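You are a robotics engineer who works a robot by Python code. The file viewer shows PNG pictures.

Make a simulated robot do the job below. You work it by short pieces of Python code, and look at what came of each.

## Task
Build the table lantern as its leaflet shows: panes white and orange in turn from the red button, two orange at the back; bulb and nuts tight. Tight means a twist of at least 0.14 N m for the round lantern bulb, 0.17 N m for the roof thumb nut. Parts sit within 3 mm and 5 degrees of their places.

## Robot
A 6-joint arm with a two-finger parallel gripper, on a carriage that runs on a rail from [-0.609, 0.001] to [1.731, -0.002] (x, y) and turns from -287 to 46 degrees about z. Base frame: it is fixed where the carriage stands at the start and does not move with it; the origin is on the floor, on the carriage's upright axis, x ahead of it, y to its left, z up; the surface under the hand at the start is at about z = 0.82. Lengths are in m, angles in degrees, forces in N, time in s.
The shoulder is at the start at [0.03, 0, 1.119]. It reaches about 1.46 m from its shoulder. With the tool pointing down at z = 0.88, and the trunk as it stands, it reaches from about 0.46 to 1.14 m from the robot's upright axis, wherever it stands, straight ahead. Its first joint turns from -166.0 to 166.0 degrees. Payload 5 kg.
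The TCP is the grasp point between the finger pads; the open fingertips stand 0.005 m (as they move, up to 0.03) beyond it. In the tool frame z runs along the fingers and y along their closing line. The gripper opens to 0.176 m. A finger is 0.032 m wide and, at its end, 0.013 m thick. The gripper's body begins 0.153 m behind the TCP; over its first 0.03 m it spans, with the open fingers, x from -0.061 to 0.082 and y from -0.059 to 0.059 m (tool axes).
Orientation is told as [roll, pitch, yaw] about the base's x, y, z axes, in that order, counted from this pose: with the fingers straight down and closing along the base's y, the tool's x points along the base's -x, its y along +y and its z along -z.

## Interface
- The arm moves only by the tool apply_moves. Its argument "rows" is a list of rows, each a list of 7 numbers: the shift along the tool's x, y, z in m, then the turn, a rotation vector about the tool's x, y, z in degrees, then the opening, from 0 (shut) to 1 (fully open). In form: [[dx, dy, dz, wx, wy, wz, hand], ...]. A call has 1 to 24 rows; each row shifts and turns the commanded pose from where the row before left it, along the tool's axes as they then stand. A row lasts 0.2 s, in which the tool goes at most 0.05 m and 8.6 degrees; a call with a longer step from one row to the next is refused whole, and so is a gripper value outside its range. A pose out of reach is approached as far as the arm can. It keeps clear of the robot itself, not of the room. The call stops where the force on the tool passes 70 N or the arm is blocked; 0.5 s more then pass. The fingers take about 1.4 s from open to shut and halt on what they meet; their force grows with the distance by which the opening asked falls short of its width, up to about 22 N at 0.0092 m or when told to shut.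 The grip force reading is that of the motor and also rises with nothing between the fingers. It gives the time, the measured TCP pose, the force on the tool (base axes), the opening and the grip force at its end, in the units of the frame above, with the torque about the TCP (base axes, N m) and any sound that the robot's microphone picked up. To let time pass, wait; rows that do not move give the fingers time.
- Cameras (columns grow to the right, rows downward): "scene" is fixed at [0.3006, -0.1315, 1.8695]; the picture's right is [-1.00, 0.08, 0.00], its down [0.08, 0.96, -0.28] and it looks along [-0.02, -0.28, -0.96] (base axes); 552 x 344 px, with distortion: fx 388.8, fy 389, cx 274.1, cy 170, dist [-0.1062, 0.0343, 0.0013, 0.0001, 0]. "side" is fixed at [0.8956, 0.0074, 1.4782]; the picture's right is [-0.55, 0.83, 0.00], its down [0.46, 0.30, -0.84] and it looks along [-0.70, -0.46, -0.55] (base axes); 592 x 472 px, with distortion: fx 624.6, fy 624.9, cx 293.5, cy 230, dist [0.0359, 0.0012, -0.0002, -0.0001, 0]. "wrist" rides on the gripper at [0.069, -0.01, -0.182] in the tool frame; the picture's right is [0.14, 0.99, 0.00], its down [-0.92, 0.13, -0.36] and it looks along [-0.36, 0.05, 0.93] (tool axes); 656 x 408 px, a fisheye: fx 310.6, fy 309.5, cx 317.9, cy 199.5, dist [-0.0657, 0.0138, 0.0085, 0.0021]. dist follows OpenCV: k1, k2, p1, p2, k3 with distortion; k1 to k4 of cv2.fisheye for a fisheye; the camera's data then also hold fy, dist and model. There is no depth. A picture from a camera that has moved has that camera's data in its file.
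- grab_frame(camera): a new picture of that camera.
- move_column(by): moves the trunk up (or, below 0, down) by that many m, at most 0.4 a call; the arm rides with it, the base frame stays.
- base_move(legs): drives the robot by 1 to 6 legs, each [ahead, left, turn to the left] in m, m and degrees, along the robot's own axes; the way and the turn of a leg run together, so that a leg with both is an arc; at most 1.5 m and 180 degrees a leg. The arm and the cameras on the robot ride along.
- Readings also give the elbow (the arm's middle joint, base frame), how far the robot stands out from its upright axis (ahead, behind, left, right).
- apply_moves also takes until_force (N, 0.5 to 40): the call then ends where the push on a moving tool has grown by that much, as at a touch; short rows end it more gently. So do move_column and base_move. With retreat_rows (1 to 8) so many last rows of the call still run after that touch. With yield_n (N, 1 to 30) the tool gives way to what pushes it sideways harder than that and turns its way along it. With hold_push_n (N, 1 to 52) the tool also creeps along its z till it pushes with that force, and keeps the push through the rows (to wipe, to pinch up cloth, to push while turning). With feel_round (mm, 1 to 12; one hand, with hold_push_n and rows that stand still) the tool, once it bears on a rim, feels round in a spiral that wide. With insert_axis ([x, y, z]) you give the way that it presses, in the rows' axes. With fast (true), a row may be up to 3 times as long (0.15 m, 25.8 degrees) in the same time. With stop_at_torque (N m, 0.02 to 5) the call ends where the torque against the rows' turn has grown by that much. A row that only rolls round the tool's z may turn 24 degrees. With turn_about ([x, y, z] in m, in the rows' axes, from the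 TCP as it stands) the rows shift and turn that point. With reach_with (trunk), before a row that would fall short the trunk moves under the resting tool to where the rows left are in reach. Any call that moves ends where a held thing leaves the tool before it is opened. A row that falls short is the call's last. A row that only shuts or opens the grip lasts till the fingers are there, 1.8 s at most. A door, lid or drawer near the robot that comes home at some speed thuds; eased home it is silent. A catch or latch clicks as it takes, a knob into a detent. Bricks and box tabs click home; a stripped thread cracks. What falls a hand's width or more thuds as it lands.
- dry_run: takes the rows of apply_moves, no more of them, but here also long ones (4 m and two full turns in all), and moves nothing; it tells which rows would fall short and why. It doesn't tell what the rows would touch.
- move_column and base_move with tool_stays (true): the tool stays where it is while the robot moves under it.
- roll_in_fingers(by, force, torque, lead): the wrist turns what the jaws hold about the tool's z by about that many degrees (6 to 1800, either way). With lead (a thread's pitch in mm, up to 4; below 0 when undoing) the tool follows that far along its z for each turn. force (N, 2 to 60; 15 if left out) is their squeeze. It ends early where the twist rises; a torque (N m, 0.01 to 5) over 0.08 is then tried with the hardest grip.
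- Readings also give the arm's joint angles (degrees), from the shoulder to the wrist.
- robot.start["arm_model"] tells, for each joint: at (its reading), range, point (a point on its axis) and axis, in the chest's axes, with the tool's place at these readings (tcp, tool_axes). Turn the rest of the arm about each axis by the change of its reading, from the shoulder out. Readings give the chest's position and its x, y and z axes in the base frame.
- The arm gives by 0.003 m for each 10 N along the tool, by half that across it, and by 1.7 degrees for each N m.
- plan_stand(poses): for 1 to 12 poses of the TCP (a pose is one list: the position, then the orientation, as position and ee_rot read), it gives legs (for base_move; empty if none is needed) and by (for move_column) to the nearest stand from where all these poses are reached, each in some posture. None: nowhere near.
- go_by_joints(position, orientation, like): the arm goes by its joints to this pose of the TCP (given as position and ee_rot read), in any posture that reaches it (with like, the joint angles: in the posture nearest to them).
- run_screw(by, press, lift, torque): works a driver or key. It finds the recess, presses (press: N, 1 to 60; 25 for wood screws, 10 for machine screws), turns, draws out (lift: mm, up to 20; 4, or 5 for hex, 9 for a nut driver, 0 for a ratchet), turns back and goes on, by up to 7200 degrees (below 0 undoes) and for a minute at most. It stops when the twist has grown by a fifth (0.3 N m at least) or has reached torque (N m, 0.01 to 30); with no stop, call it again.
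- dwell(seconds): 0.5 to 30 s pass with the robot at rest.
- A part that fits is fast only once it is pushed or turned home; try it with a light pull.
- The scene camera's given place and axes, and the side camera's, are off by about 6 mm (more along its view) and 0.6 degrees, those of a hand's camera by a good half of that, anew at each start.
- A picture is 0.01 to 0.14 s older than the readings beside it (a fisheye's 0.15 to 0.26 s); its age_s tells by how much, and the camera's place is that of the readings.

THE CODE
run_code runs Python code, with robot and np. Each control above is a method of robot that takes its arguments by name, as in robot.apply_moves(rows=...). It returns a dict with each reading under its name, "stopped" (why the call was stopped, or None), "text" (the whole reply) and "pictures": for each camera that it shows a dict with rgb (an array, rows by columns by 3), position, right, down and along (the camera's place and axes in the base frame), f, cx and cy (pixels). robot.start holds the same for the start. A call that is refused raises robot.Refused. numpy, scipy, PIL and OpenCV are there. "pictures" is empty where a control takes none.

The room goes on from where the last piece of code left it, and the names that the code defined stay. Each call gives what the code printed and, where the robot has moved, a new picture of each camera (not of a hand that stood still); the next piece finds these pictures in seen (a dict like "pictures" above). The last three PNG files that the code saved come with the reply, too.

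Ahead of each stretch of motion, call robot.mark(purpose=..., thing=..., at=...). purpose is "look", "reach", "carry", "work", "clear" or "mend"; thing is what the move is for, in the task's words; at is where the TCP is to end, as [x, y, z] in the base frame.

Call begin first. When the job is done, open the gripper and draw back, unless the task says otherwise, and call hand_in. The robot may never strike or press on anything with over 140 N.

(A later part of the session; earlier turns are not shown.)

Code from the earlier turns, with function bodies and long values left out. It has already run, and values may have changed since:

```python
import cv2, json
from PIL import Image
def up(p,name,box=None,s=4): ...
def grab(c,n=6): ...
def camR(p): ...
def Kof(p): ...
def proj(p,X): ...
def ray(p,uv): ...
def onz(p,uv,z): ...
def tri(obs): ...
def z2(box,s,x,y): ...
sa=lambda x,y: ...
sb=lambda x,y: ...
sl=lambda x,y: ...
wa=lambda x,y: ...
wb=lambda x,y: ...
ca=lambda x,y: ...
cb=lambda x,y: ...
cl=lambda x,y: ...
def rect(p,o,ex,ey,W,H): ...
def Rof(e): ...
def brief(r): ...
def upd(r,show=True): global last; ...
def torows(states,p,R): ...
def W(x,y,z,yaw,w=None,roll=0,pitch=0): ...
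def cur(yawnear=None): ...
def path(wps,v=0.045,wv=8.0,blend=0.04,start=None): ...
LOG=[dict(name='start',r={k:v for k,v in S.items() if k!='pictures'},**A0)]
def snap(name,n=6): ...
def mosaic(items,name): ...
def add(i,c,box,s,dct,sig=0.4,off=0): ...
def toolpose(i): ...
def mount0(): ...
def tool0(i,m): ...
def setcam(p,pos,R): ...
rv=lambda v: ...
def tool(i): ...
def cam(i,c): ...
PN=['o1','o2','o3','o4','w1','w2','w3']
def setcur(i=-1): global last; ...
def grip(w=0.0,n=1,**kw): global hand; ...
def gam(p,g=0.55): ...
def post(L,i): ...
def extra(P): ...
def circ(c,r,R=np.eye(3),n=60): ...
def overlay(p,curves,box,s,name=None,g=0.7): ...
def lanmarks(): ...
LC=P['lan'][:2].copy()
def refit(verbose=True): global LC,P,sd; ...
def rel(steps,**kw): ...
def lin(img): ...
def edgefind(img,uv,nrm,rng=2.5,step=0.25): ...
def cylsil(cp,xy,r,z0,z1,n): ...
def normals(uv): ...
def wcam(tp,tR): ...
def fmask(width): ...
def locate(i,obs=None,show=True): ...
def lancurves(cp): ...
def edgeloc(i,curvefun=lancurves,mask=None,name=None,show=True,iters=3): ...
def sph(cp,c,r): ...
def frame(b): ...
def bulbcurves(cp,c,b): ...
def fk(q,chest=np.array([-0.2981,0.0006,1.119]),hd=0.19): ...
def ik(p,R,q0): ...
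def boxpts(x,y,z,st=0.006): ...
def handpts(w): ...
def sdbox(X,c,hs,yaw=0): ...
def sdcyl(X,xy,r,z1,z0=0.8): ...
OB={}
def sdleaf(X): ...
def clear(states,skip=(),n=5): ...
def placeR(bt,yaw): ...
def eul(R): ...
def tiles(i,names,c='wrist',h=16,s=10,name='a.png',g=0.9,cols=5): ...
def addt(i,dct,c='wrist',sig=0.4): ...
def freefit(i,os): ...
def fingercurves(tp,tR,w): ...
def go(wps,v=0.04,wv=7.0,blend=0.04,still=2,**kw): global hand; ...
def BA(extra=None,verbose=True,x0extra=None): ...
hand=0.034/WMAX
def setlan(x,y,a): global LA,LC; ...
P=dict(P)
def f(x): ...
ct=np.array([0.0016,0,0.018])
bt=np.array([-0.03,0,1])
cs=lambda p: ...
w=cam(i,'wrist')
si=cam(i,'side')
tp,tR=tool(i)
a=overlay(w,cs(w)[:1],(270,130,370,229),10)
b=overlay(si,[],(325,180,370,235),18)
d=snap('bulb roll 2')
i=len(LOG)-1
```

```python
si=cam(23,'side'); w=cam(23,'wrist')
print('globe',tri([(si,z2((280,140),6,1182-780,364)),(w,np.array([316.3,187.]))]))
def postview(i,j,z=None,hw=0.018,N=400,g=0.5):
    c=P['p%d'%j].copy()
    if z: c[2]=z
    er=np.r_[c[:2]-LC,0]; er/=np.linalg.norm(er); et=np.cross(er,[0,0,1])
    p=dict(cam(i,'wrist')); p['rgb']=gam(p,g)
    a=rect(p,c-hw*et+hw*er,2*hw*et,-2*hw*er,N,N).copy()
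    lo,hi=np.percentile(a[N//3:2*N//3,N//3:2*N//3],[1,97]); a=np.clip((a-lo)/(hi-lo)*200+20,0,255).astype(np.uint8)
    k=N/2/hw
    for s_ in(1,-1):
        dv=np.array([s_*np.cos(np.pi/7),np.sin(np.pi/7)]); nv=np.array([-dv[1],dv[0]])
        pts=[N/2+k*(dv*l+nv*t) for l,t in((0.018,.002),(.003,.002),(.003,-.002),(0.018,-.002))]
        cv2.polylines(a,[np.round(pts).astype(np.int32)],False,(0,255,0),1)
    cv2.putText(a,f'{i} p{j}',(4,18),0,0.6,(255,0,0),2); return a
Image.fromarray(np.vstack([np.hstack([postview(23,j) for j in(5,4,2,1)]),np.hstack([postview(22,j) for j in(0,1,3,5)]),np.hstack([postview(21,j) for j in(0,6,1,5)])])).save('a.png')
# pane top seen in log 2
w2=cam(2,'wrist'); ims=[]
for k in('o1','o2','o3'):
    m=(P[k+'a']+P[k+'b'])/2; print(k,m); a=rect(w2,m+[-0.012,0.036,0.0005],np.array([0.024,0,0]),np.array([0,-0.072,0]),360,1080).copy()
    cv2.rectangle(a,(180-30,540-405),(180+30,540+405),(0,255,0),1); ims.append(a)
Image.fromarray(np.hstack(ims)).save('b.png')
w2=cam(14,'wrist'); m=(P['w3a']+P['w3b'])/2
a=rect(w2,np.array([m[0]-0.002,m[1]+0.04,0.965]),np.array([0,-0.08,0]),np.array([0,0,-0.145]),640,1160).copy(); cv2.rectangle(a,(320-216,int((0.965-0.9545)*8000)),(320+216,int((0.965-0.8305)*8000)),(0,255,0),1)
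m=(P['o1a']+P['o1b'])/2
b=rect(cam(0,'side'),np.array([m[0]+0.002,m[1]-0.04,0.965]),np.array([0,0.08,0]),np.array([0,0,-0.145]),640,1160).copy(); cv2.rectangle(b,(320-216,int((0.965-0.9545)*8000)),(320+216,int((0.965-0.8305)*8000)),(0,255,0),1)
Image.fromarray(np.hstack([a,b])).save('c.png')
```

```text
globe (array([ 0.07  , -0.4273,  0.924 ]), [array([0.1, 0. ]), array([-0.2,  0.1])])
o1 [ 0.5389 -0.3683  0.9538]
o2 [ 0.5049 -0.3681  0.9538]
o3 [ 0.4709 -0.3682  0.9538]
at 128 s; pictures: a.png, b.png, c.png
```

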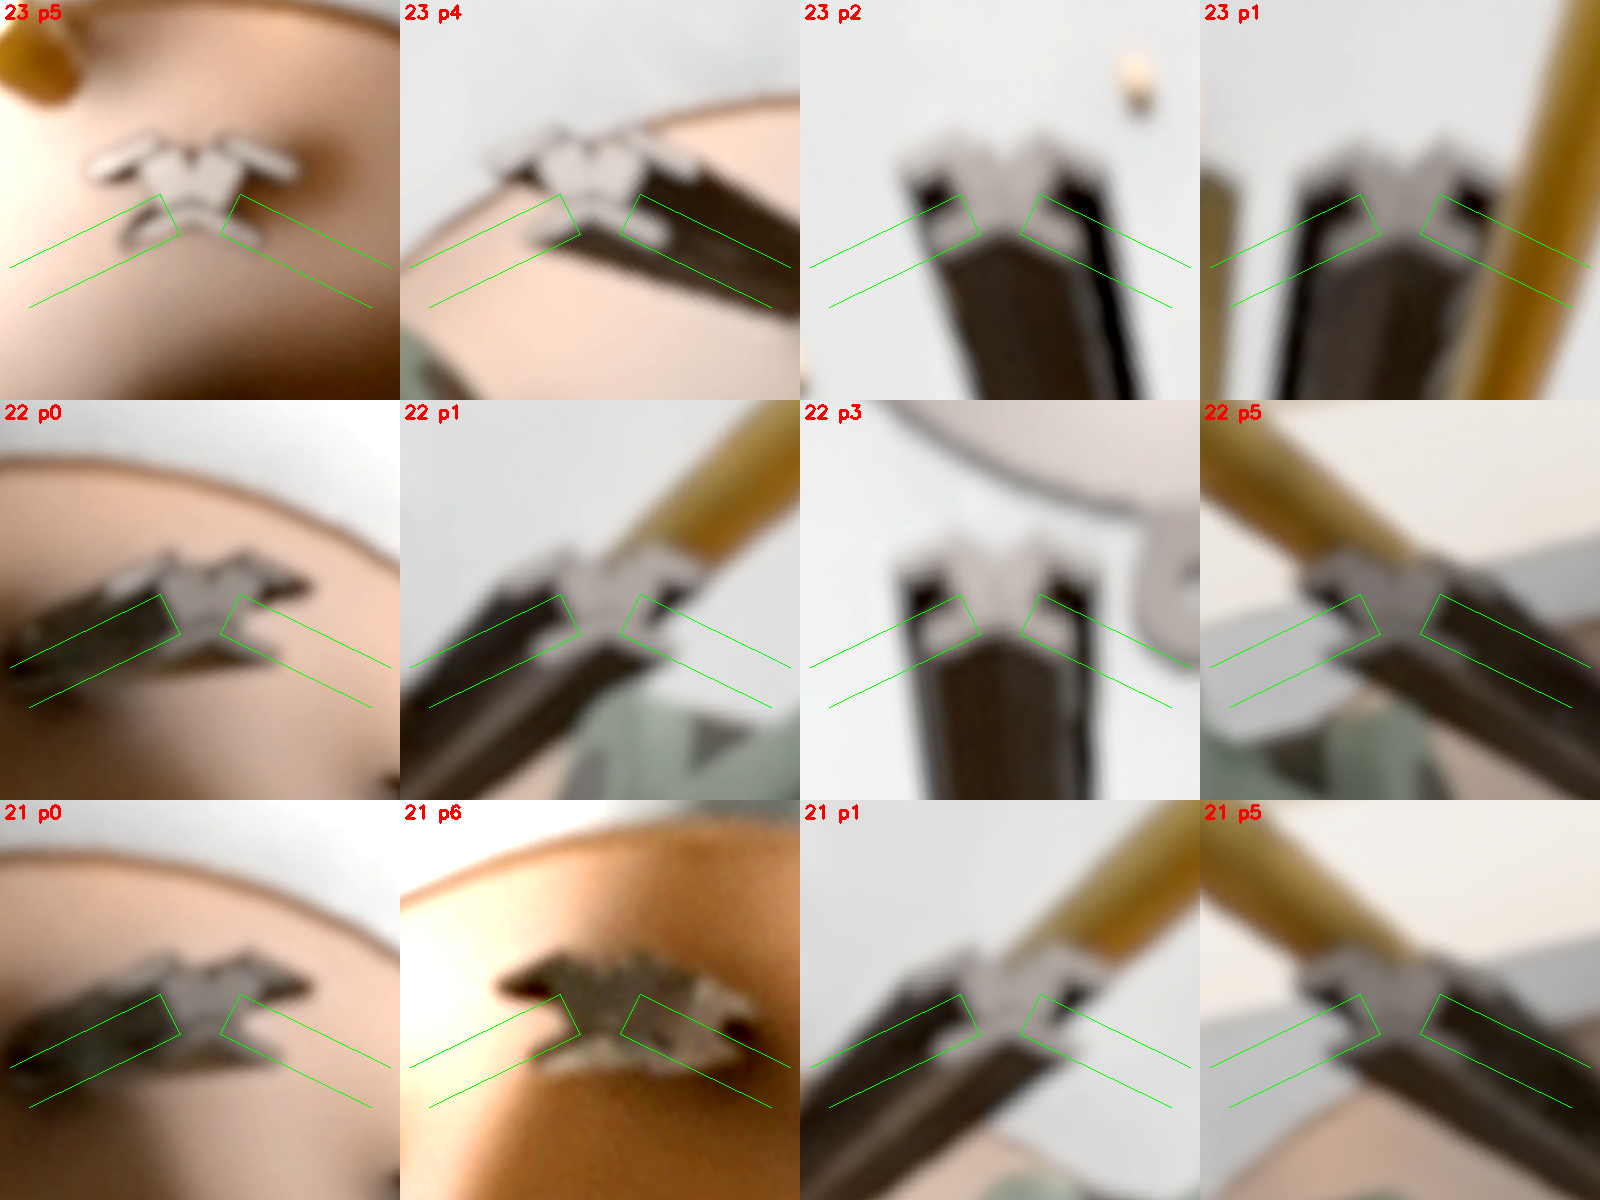

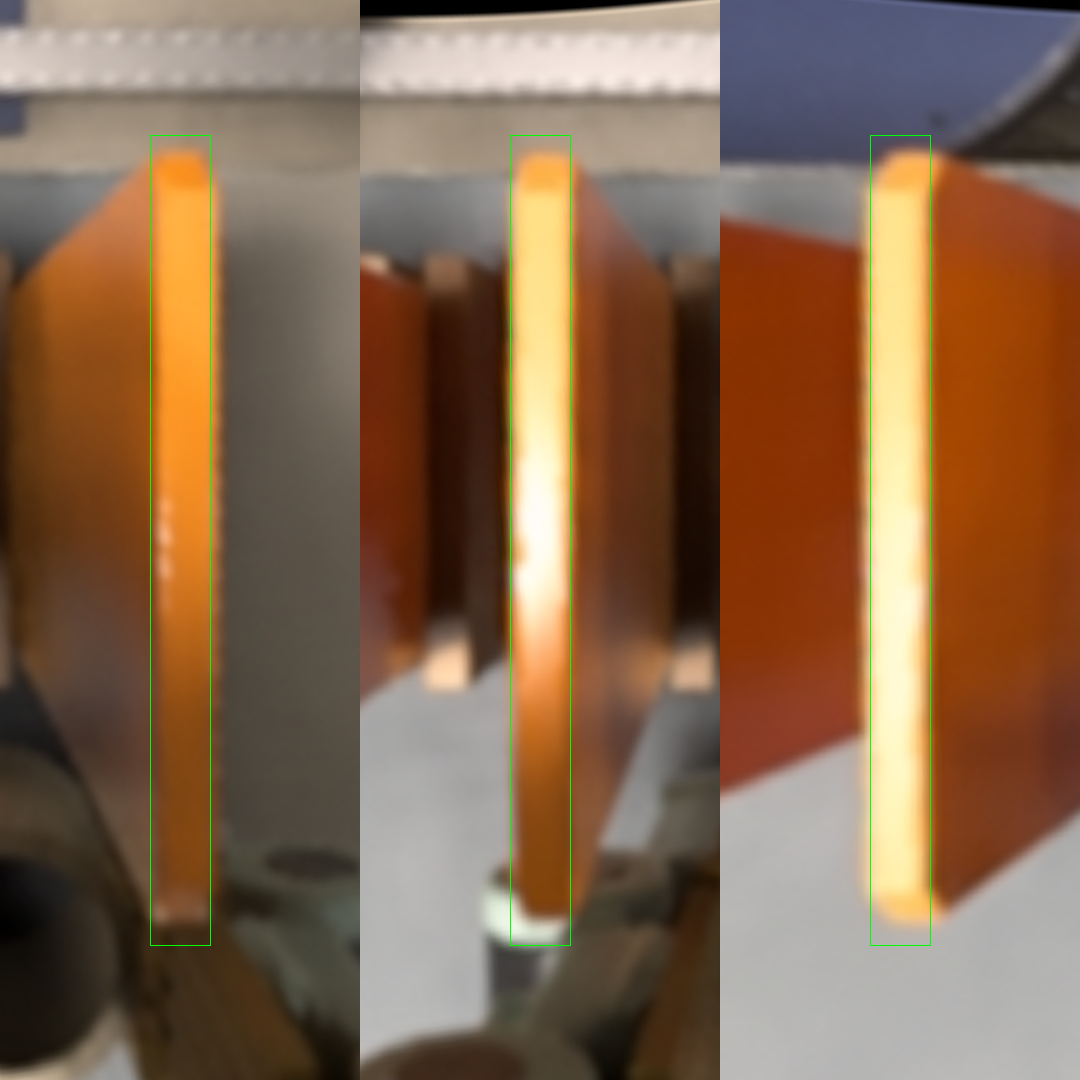

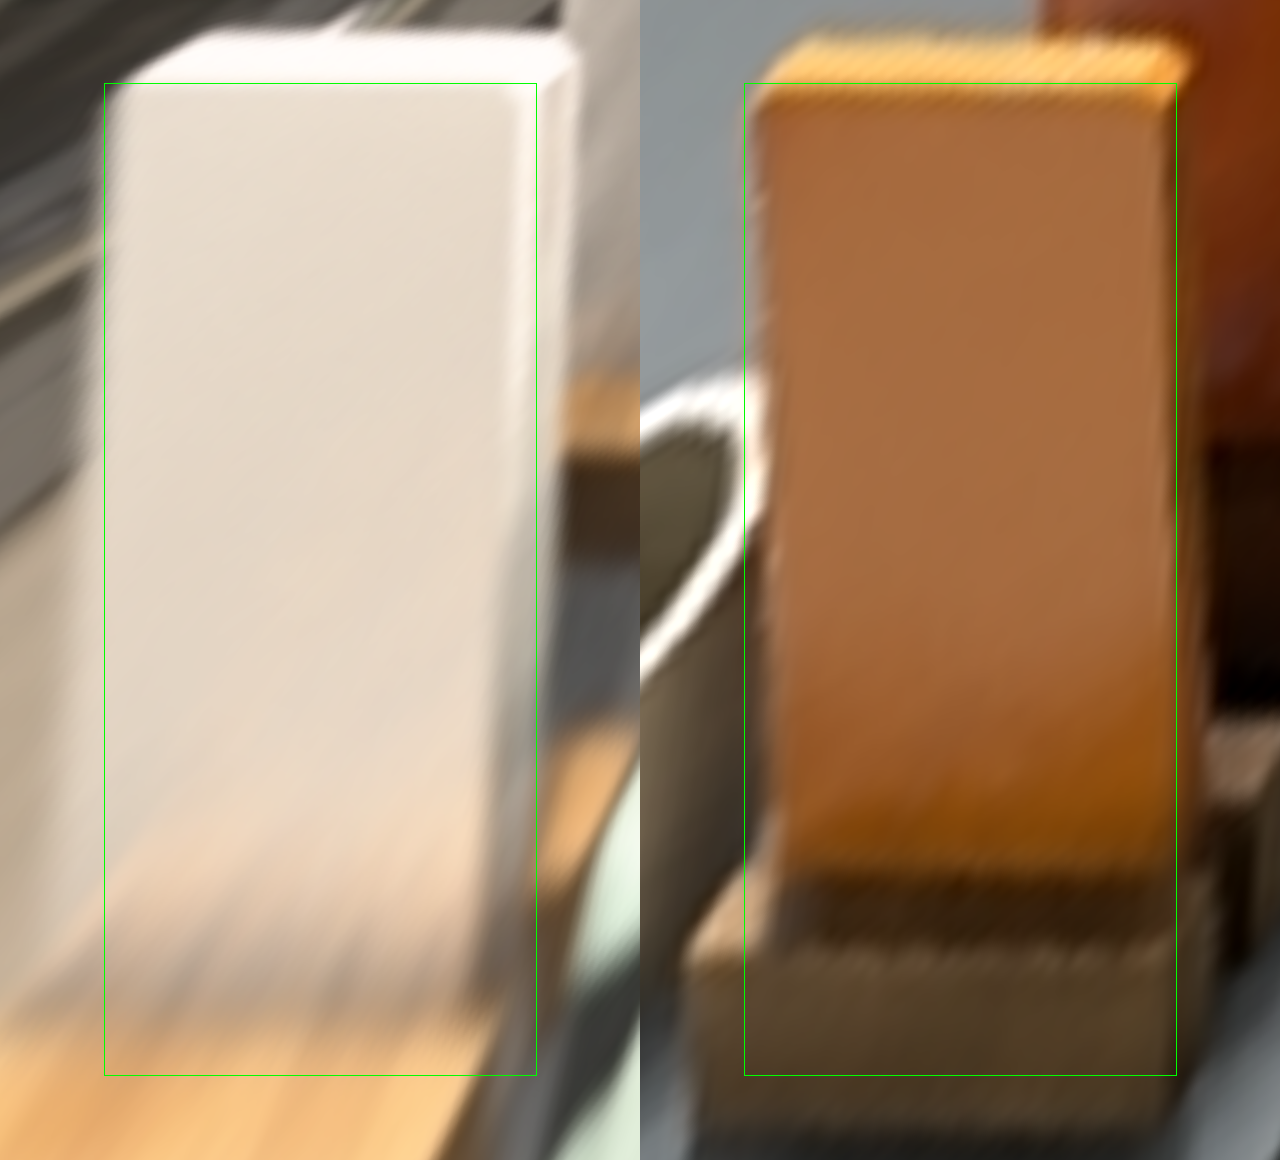

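```python
def path(wps,v=0.04,wv=7.0,blend=0.04,start=None,acc=0.011):
    pts=[cur() if start is None else start]+list(wps)
    vs=list(v) if np.ndim(v) else [v]*len(wps)
    dense=[pts[0]]; lim=[vs[0]]
    def line(b,vv):
        a=dense[-1]
        for t in np.linspace(0,1,41)[1:]: dense.append(a+(b-a)*t); lim.append(vv)
    for i in range(1,len(pts)-1):
        a,b,c=pts[i-1:i+2]; bl=blend[i-1] if np.ndim(blend) else blend
        f1=min(.5,bl/max(np.linalg.norm((a-b)[:3]),1e-6)); f2=min(.5,bl/max(np.linalg.norm((c-b)[:3]),1e-6))
        u=b+(a-b)*f1; w=b+(c-b)*f2; line(u,vs[i-1])
        for t in np.linspace(0,1,16)[1:]: dense.append((1-t)**2*u+2*t*(1-t)*b+t*t*w); lim.append(vs[i-1]*(1-t)+vs[i]*t)
    line(pts[-1],vs[-1]); D=np.array(dense); lim=np.array(lim); vm=max(vs)
    ds=np.maximum(np.maximum(np.linalg.norm(np.diff(D[:,:3],axis=0),axis=1),np.linalg.norm(np.diff(D[:,3:6],axis=0),axis=1)/wv*vm),1e-9)
    lim[0]=min(lim[0],acc*.8); lim[-1]=min(lim[-1],acc*.4)
    for j in range(1,len(lim)): lim[j]=min(lim[j],np.sqrt(lim[j-1]**2+2*acc*1.3*ds[j-1]))
    for j in range(len(lim)-2,-1,-1): lim[j]=min(lim[j],np.sqrt(lim[j+1]**2+2*acc*ds[j]))
    t=np.r_[0,np.cumsum(ds/((lim[1:]+lim[:-1])/2))]; n=max(1,int(np.ceil(t[-1])))
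    ts=np.linspace(0,t[-1],n+1)[1:]
    return np.array([np.interp(ts,t,D[:,k]) for k in range(7)]).T
ZM=0.830; PTOP=0.954; PH=0.124; AP=0.0643; ZP=0.9557
OB['bulb']=lambda X:np.linalg.norm(X-[*LC,0.924],axis=1)-0.0205
def panexy(k): m=(P[k+'a']+P[k+'b'])/2; return m[0]-0.0015,m[1]
px,py=panexy('o4'); c=cur()
wp=[W(c[0],c[1],0.99,c[5],0.055),W(c[0],c[1],1.065,-25,0.05),W(px,py,1.05,-90,0.016),W(px,py,PTOP+0.029+0.015,-90,0.016)]
st=path(wp,[0.02,0.03,0.045,0.02],7,[0.01,0.03,0.04]); clear(st)
robot.mark(purpose='reach',thing='orange pane',at=[px,py,PTOP+0.009])
r=go(wp,v=[0.02,0.03,0.045,0.02],blend=[0.01,0.03,0.04])
d=snap('over o4'); i=len(LOG)-1; tp,tR=tool(i); print(tp,px,py)
def panetop(k): m=(P[k+'a']+P[k+'b'])/2; return m+np.array([[.002,.024,0],[-.002,.024,0],[-.002,-.024,0],[.002,-.024,0],[.002,.024,0]])
fp=[tp+np.array([[.016,s_*.008,0],[-.016,s_*.008,0],[-.016,s_*.027,0],[.016,s_*.027,0],[.016,s_*.008,0]])@tR.T+[0,0,PTOP-tp[2]] for s_ in(1,-1)]
overlay(cam(i,'wrist'),[panetop(k) for k in PN]+fp,(150,90,480,250),5,'a.png');
```

```text
clear(mm): [('bulb', 0, 0), ('posts', 13, 0), ('o4', 15, 16), ('w1', 17, 16), ('o3', 18, 16)] of 17
t 131.5 position=[0.436, -0.3691, 0.9977] ee_rot=[-0.3, -0.3, -90.0] contact_f=[-0.6, 0.8, 0.3] wrist_tor=[0.02, -0.04, 0.0] gripper_w=0.0177 grip_forc=0.0 q [27.8, 36.1, 0.0, 96.6, -0.4, 47.4, 62.7] | mean force: [-0.51, 0.08, -1.1] joints allow a turn about the tool's z of: [110.0, -230.0]
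log 24 over o4
[ 0.4355 -0.3686  0.9978] 0.43543954378834265 -0.3681881394949523
at 132 s; pictures: scene, wrist, side, a.png
```

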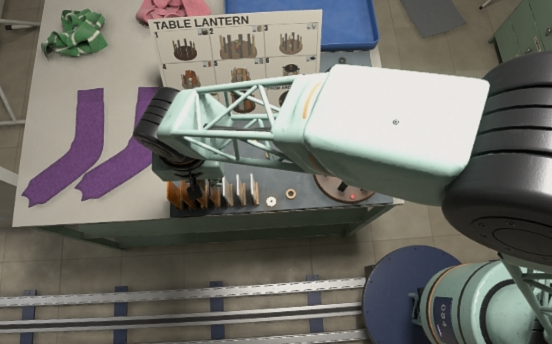

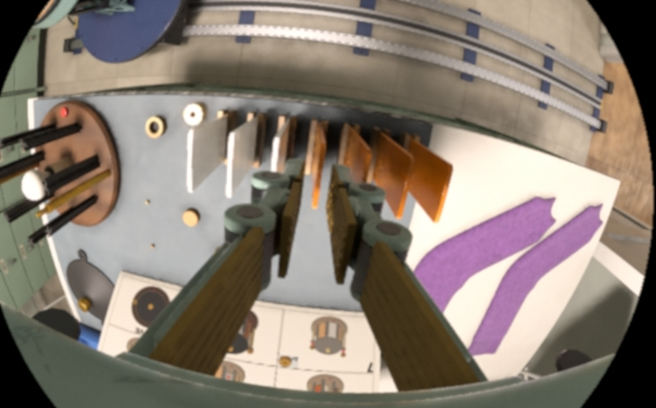

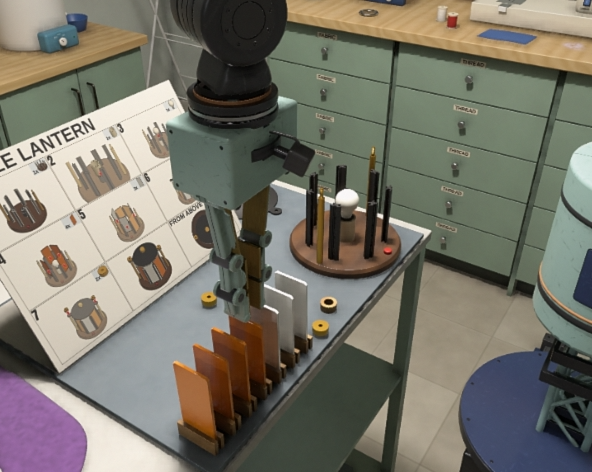

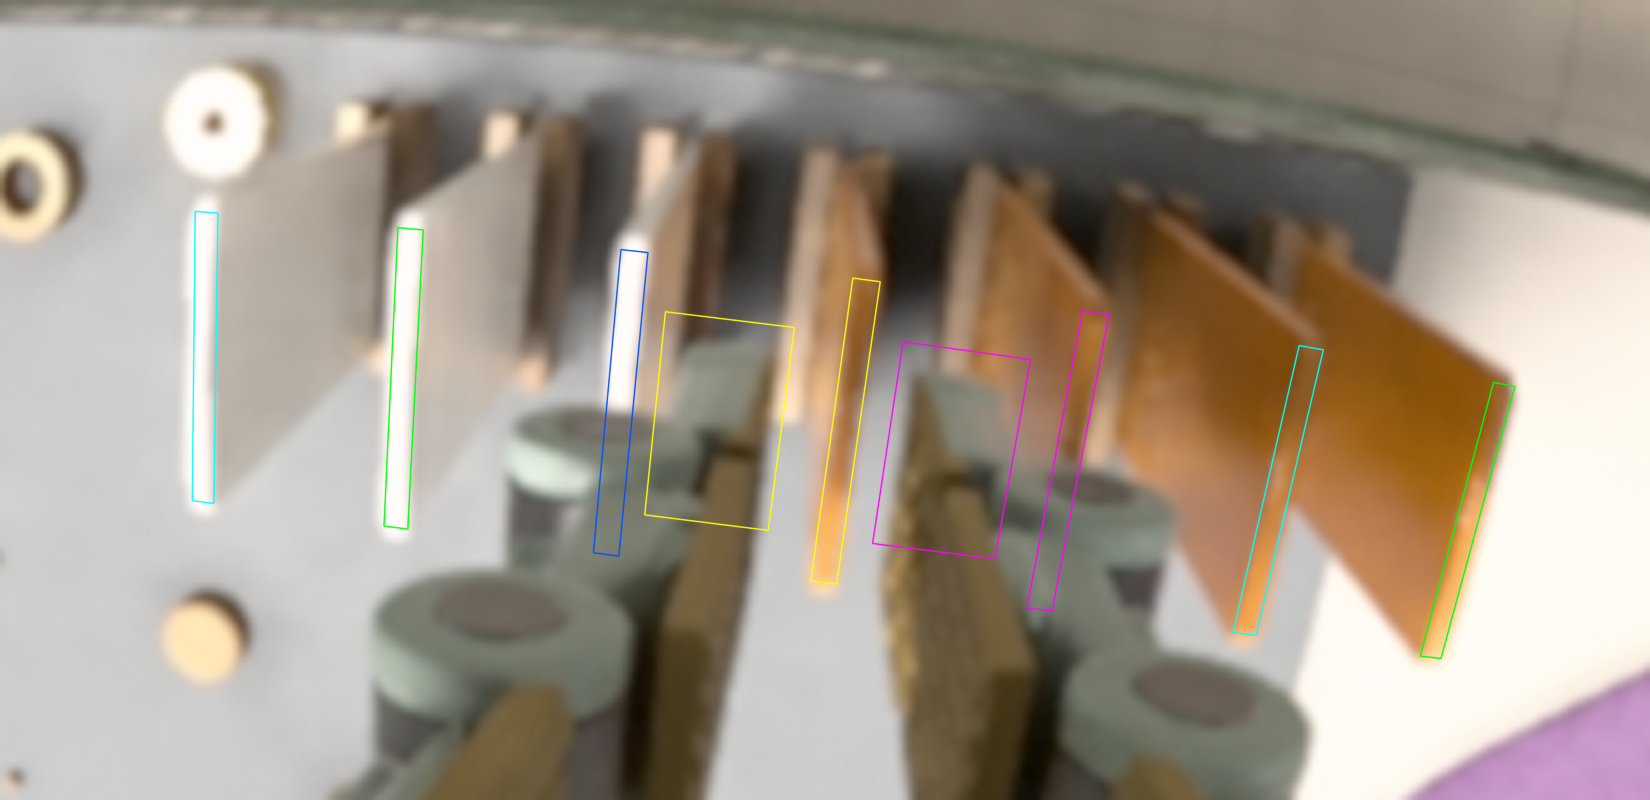

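```python
def pick(k,dy=0.0,depth=0.020):
    px,py=panexy(k); setcur()
    r=go([W(px,py+dy,PTOP+0.0285-depth,-90)],v=0.011,still=0)
    if r['stopped'] or abs(r['contact_force'][2])>2.5: raise Exception('contact')
    r=grip(0,2); d=snap('grip '+k); i=len(LOG)-1; tp,tR=tool(i)
    OB.pop(k,None); return i
i=pick('o4'); tp,tR=tool(i); print(tp)
def panebox(tp,tR,x=0,z0=0.009,ax=0,ay=0,hw=0.026,H=PH):
    Q=rv(np.radians([ax,ay,0])); piv=np.array([0,0,0.019]); cs=[]
    for s_ in(1,-1):
        X=np.array([[hw-.002,0,0],[hw,0,.002],[hw,0,H/3],[hw,0,2*H/3],[hw,0,H-.002],[hw-.002,0,H],[-hw+.002,0,H],[-hw,0,H-.002],[-hw,0,.002],[-hw+.002,0,0],[hw-.002,0,0]])+[x,s_*.002,z0]
        cs.append(tp+((X-piv)@Q.T+piv)@tR.T)
    return cs
overlay(cam(i,'wrist'),[panetop(k) for k in PN if k in OB]+panebox(tp,tR),(150,90,480,250),5,'a.png');
mosaic([(gam(LOG[23]['side'],.7),(280,140,410,285),6),(gam(LOG[i]['side'],.7),(280,140,410,285),6)],'b.png')
```

```text
tool [  0.4355  -0.3686   0.9978  -0.2429  -0.2528 -90.0479   0.0909]
t 132.8 position=[0.4358, -0.3679, 0.9616] ee_rot=[0.2, 0.4, -90.1] contact_f=[-0.3, 0.4, 0.5] wrist_tor=[0.06, -0.03, 0.02] gripper_w=0.0177 grip_forc=0.0 q [28.0, 38.0, 0.0, 98.2, 0.6, 43.8, 61.8] | joints allow a turn about the tool's z of: [110.0, -230.0]
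t 133.7 position=[0.4363, -0.3678, 0.9613] ee_rot=[0.1, 0.4, -90.1] contact_f=[-0.8, 0.1, -0.3] wrist_tor=[0.0, 0.1, 0.01] gripper_w=0.004 grip_forc=17.8 q [28.0, 38.1, 0.0, 98.0, 0.5, 44.0, 61.9] | mean force: [-0.34, 0.06, 0.03] joints allow a turn about the tool's z of: [110.0, -230.0]
log 25 grip o4
[ 0.4367 -0.3679  0.9615]
at 134 s; pictures: scene, wrist, side, a.png, b.png
```

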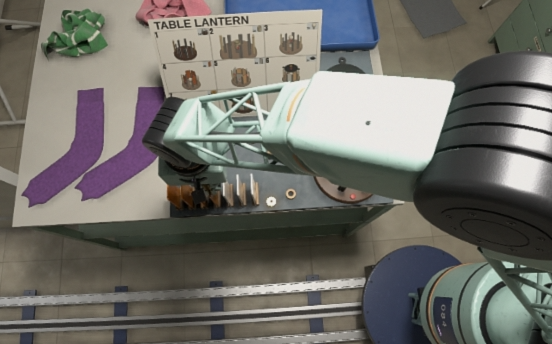

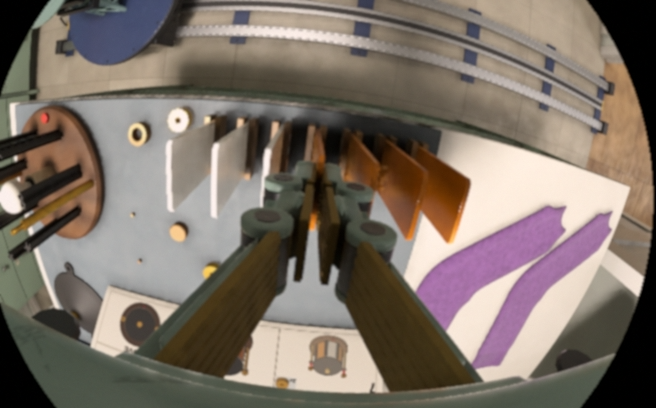

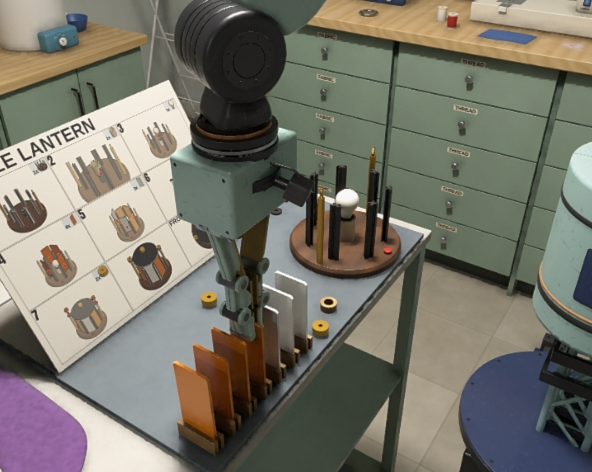

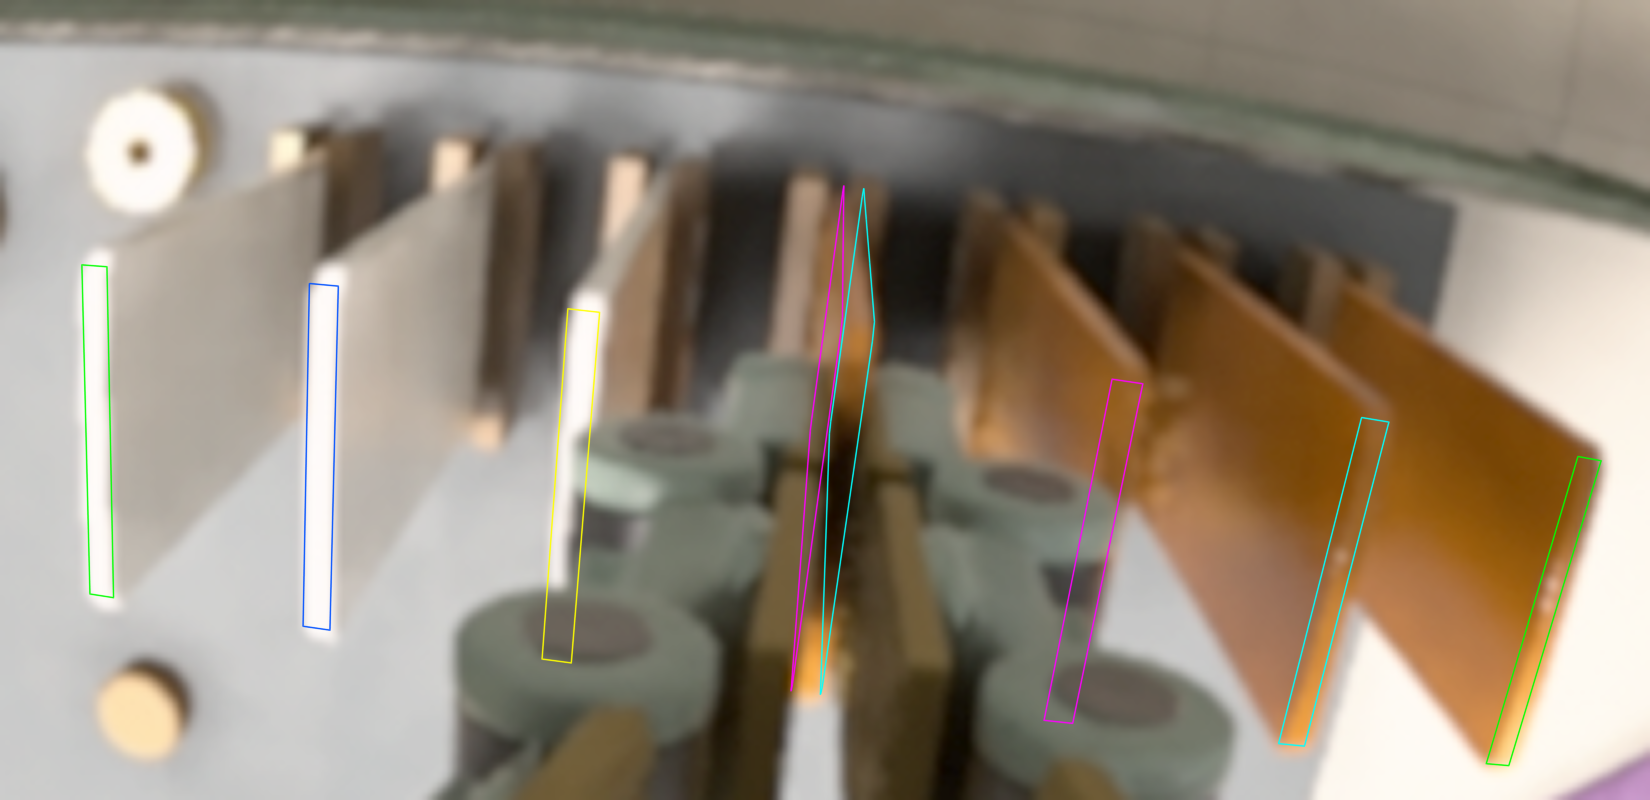

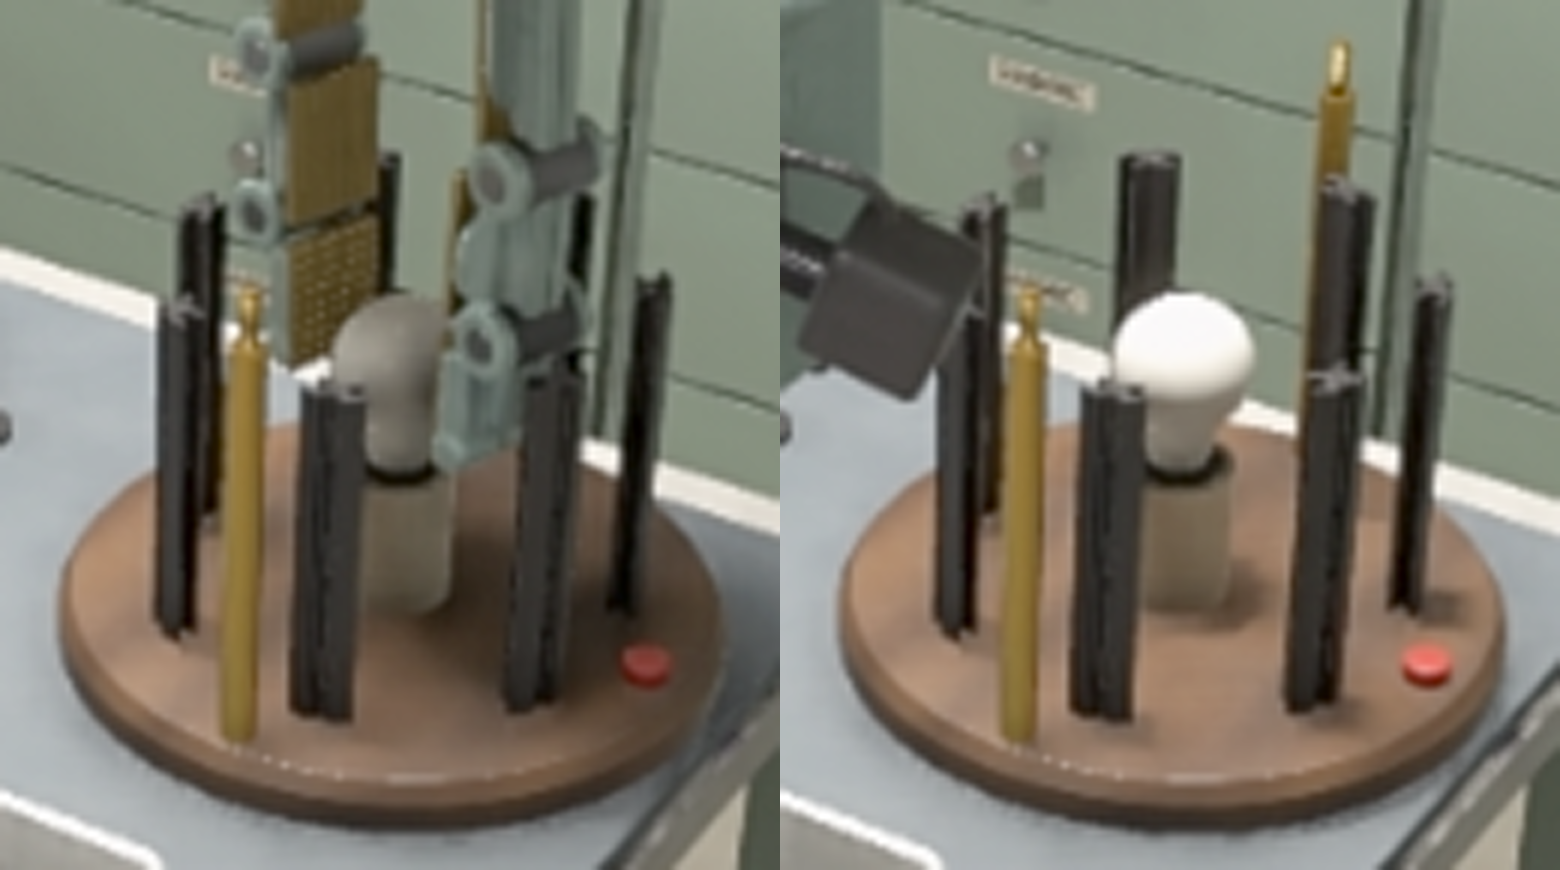

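```python
def tstate(i=-1):
    p,R=tool(i); return np.r_[p,eul(R),hand]
CMD=tstate()
def sync(g=1.0,i=-1,gr=None):
    global CMD
    e=tstate(i)-CMD; print('meas-cmd mm',np.round(e[:3]*1e3,1),'deg',np.round(e[3:6],2))
    CMD=CMD+e*np.r_[[g]*3,[g if gr is None else gr]*3,1]
def cur(): s=CMD.copy(); s[6]=hand; return s
def runstates(st,still=0,**kw):
    global hand,CMD
    c=cur(); rows=torows(st,c[:3],Rof(c[3:6])); rows+=[[0,0,0,0,0,0,rows[-1][6]]]*still
    if len(rows)>24: print('split',len(rows))
    for i in range(0,len(rows),24):
        r=upd(robot.apply_moves(rows=rows[i:i+24],**kw)); hand=rows[min(i+23,len(rows)-1)][6]
        if r['stopped']: break
    CMD=np.array(st[-1],float)
    if r['stopped']:
        CMD[2]=r['position'][2]
        if np.linalg.norm(CMD[:2]-r['position'][:2])>0.004: CMD[:2]=r['position'][:2]; CMD[3:6]=eul(Rof(r['ee_rot'])); print('CMD reset')
    return r
def go(wps,v=0.04,wv=7.0,blend=0.04,still=2,**kw): return runstates(path(wps,v,wv,blend),still,**kw)
def slot(n):
    ph=90+LA+n*360/7; nv=np.array([np.cos(np.radians(ph)),np.sin(np.radians(ph)),0]); yaw=(ph-90+170)%180-170
    return np.r_[LC,ZP]+AP*nv,nv,yaw
def slotcurves(n,z=None):
    c,nv,_=slot(n); t=np.cross(nv,[0,0,1])
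    if z: c[2]=z
    return [np.array([c+s_*t*l+nv*u for l,u in((.0215,.0025),(.0267,.0025),(.0267,-.0025),(.0215,-.0025))]) for s_ in(1,-1)]
def inhand(k,i):
    tp,tR=tool(i); m=(P[k+'a']+P[k+'b'])/2; m[2]=0.9543
    top=tR.T@(m-tp); dn=tR.T@[0,0,-1]; top[1]=0
    return dict(x=top[0],z0=top[2],ax=0,ay=np.degrees(dn[0]))
def bottom(h):
    piv=np.array([0,0,0.019]); return rv(np.radians([h['ax'],h['ay'],0]))@(np.array([h['x'],0,h['z0']+PH])-piv)+piv
def slotpose(n,h,dz):
    c,nv,yaw=slot(n); R=Rof([0,0,yaw])@rv(np.radians([h['ax'],h['ay'],0])).T
    return np.r_[c+[0,0,dz]-R@bottom(h),eul(R),hand]
def carry(n,h,thing):
    c=cur(); hv=slotpose(n,h,0.006); hi=hv.copy(); hi[2]=1.165; mid=hv.copy(); mid[2]+=0.018
    a=c.copy(); a[2]+=0.03; a[0]-=0.001; b=a.copy(); b[2]=1.165
    robot.mark(purpose='carry',thing=thing,at=[float(x) for x in slotpose(n,h,0.8485-ZP)[:3]])
    return go([a,b,hi,mid,hv],v=[0.02,0.045,0.048,0.02,0.008],blend=[0.005,0.055,0.035,0.002],still=3)
def panemask(h):
    M=np.zeros((408,656),np.uint8); c=wcam(np.zeros(3),np.eye(3))
    cv2.fillConvexPoly(M,cv2.convexHull(np.round(proj(c,np.vstack(panebox(np.zeros(3),np.eye(3),**h)))).astype(np.int32)),1); return M
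def look(n,h,name):
    d=snap(name); i=len(LOG)-1; print('read',tool(i)[0]); edgeloc(i,mask=panemask(h)); show(i,n,h); return i
def show(i,n,h):
    tp,tR=tool(i); c,nv,yaw=slot(n); e=tR.T@(tp+tR@bottom(h)-c); print('bottom-slot in tool axes mm',np.round(e*1e3,2),'yaw err',round(eul(tR)[2]-yaw,2),'meas-cmd',np.round((tstate(i)-CMD)[:6]*[1e3,1e3,1e3,1,1,1],2))
    cs=panebox(tp,tR,**h)+slotcurves(n); w=cam(i,'wrist'); u,v=np.round(proj(w,tp+tR@(bottom(h)+[0.026,0,0]))[0]).astype(int); bx=(u-22,v-16,u+22,v+44)
    Image.fromarray(np.hstack([overlay(w,[],bx,16,g=.55),overlay(w,cs,bx,16,g=.55)])).save('a.png')
    ims=[]
    for cn,hw,s_ in(('side',32,12),('scene',24,16)):
        p=cam(i,cn); u,v=np.round(proj(p,c)[0]).astype(int); ims.append(overlay(p,cs,(u-hw,v-hw-8,u+hw,v+hw-8),s_))
    Image.fromarray(np.hstack(ims)).save('b.png')
h=inhand('o4',25); print(h,[round(slot(n)[2],1) for n in range(7)])
r=carry(6,h,'orange pane')
i=look(6,h,'o4 hover')
```

```text
{'x': np.float64(-0.0003261627078125617), 'z0': np.float64(0.007202946979452767), 'ax': 0, 'ay': np.float64(-0.340263736784068)} [-0.1, -128.7, -77.2, -25.8, -154.4, -103.0, -51.5]
t 137.8 position=[0.12, -0.3865, 1.0933] ee_rot=[-0.4, 0.0, -51.7] contact_f=[0.6, 0.1, -0.9] wrist_tor=[0.03, 0.01, 0.0] gripper_w=0.004 grip_forc=17.4 q [45.0, 13.4, 0.0, 123.5, -0.5, 43.2, 7.3] | mean force: [0.21, 0.18, -0.41] joints allow a turn about the tool's z of: [160.0, -180.0]
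log 26 o4 hover
read [ 0.1202 -0.3871  1.0941]
loc 26 corr [0.77 0.68 0.04] [ 0.   -0.08 -0.05] sd [0.3  0.31 0.53] n 95 med 0.21 {'base': 0.1, 'red': -0.13, 'rod1sh': 0.0, 'rod1shs': -0.0, 'rod2sh': -0.09, 'rod2shs': -0.11} [ 0.121  -0.3865  1.0942]
bottom-slot in tool axes mm [-0.44 -0.61 -7.28] yaw err -0.24 meas-cmd [-0.12  0.37  1.28 -0.31 -0.35 -0.24]
at 138 s; pictures: scene, wrist, side, a.png, b.png
```

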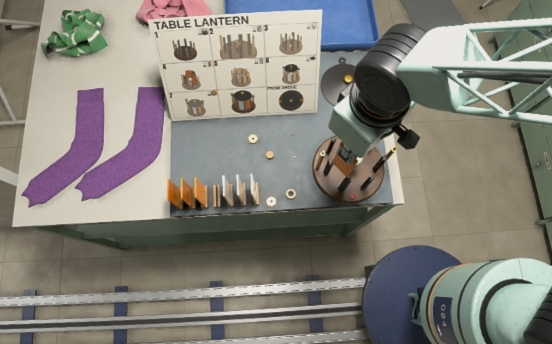

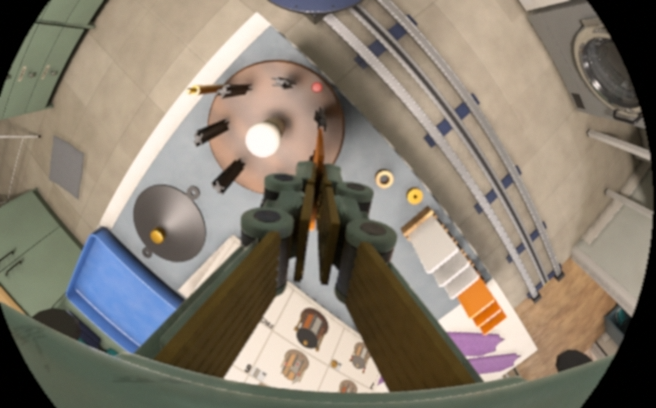

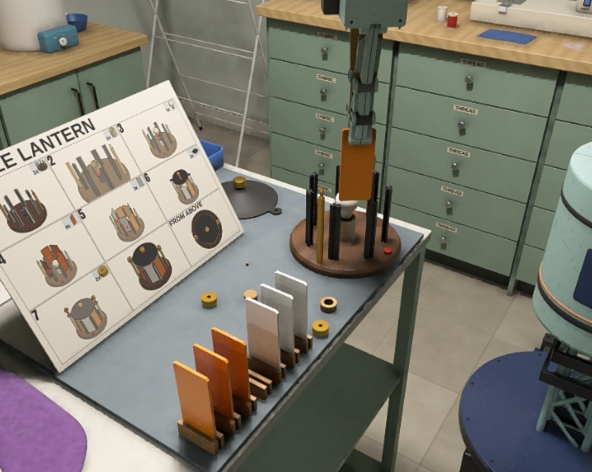

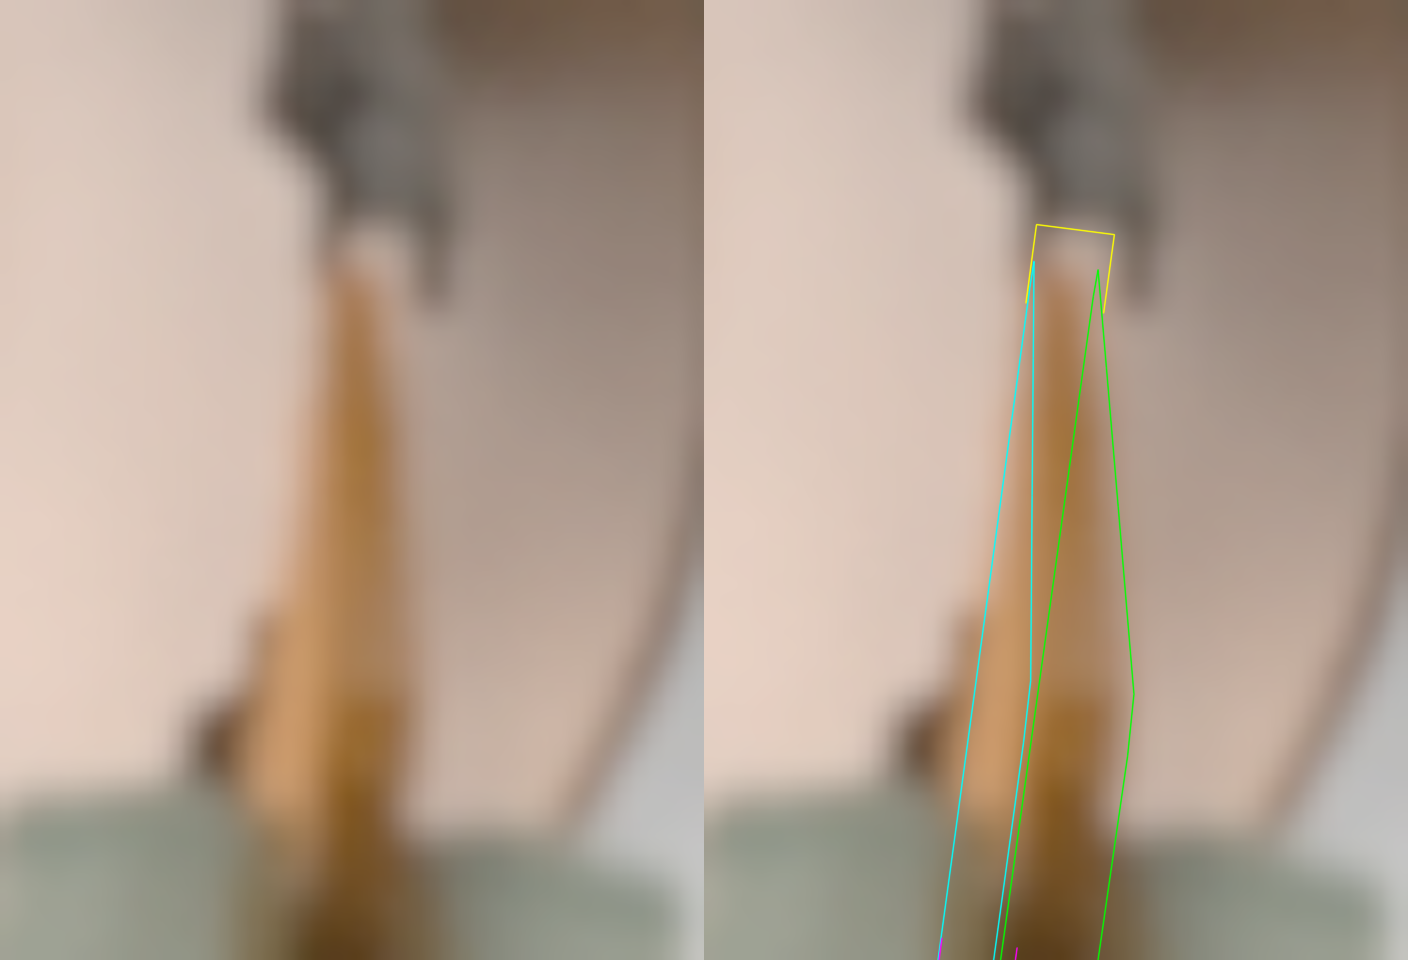

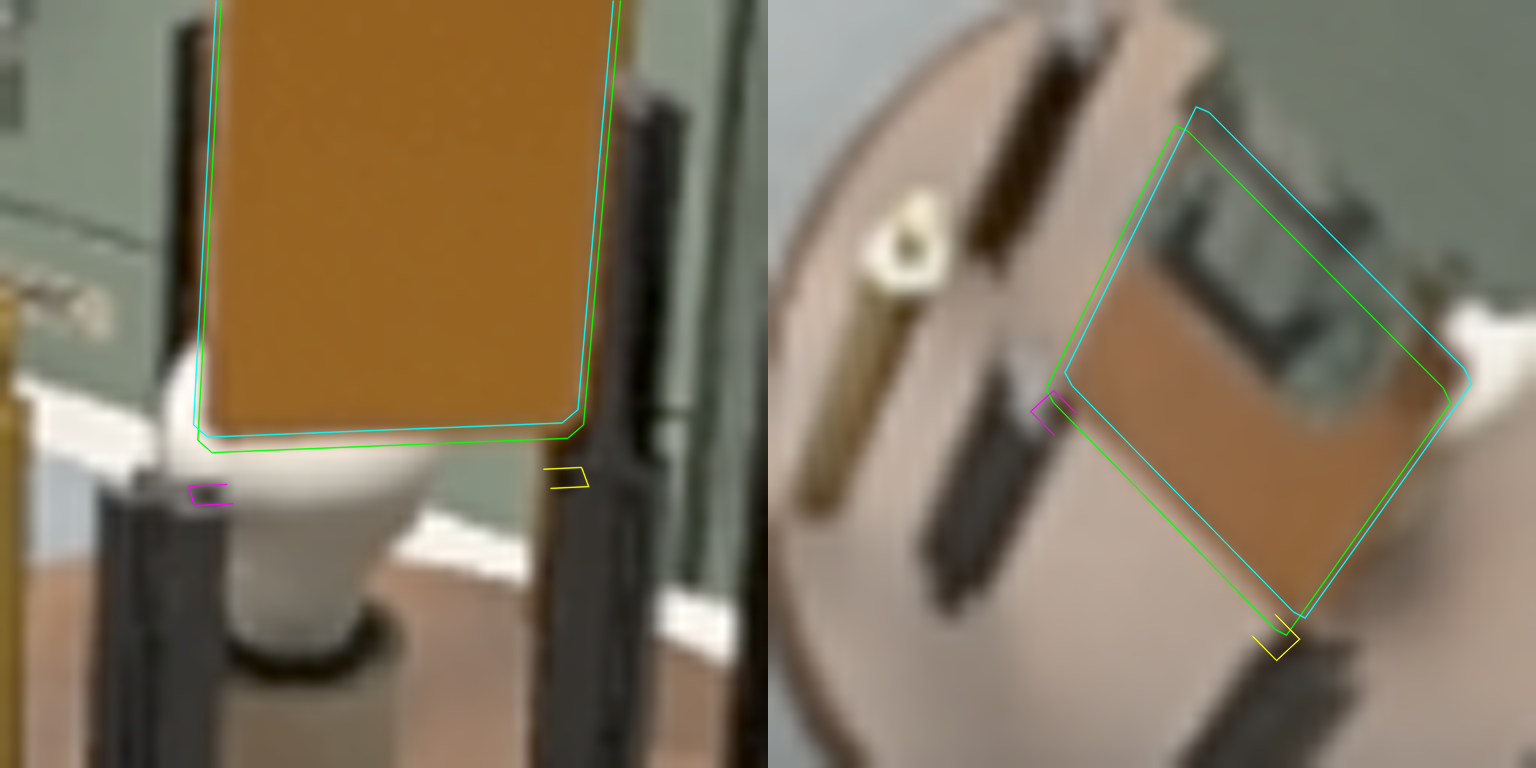

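```python
tp,tR=tool(26)
cs=panebox(tp,tR,**h)+slotcurves(6)+fingercurves(tp,tR,0.004)+[circ(P['rod1sh'],0.005),circ(P['red'],0.007)]
Image.fromarray(np.hstack([overlay(cam(26,'side'),[],(308,85,398,260),8),overlay(cam(26,'side'),cs,(308,85,398,260),8)])).save('a.png')
Image.fromarray(np.hstack([overlay(cam(26,'wrist'),[],(275,100,360,245),9),overlay(cam(26,'wrist'),cs,(275,100,360,245),9)])).save('b.png')
tp,tR=tool(25)
overlay(cam(25,'side'),panebox(tp,tR,**h)+fingercurves(tp,tR,0.004),(205,280,290,410),10,'c.png');
```

```text
at 138 s; pictures: a.png, b.png, c.png
```

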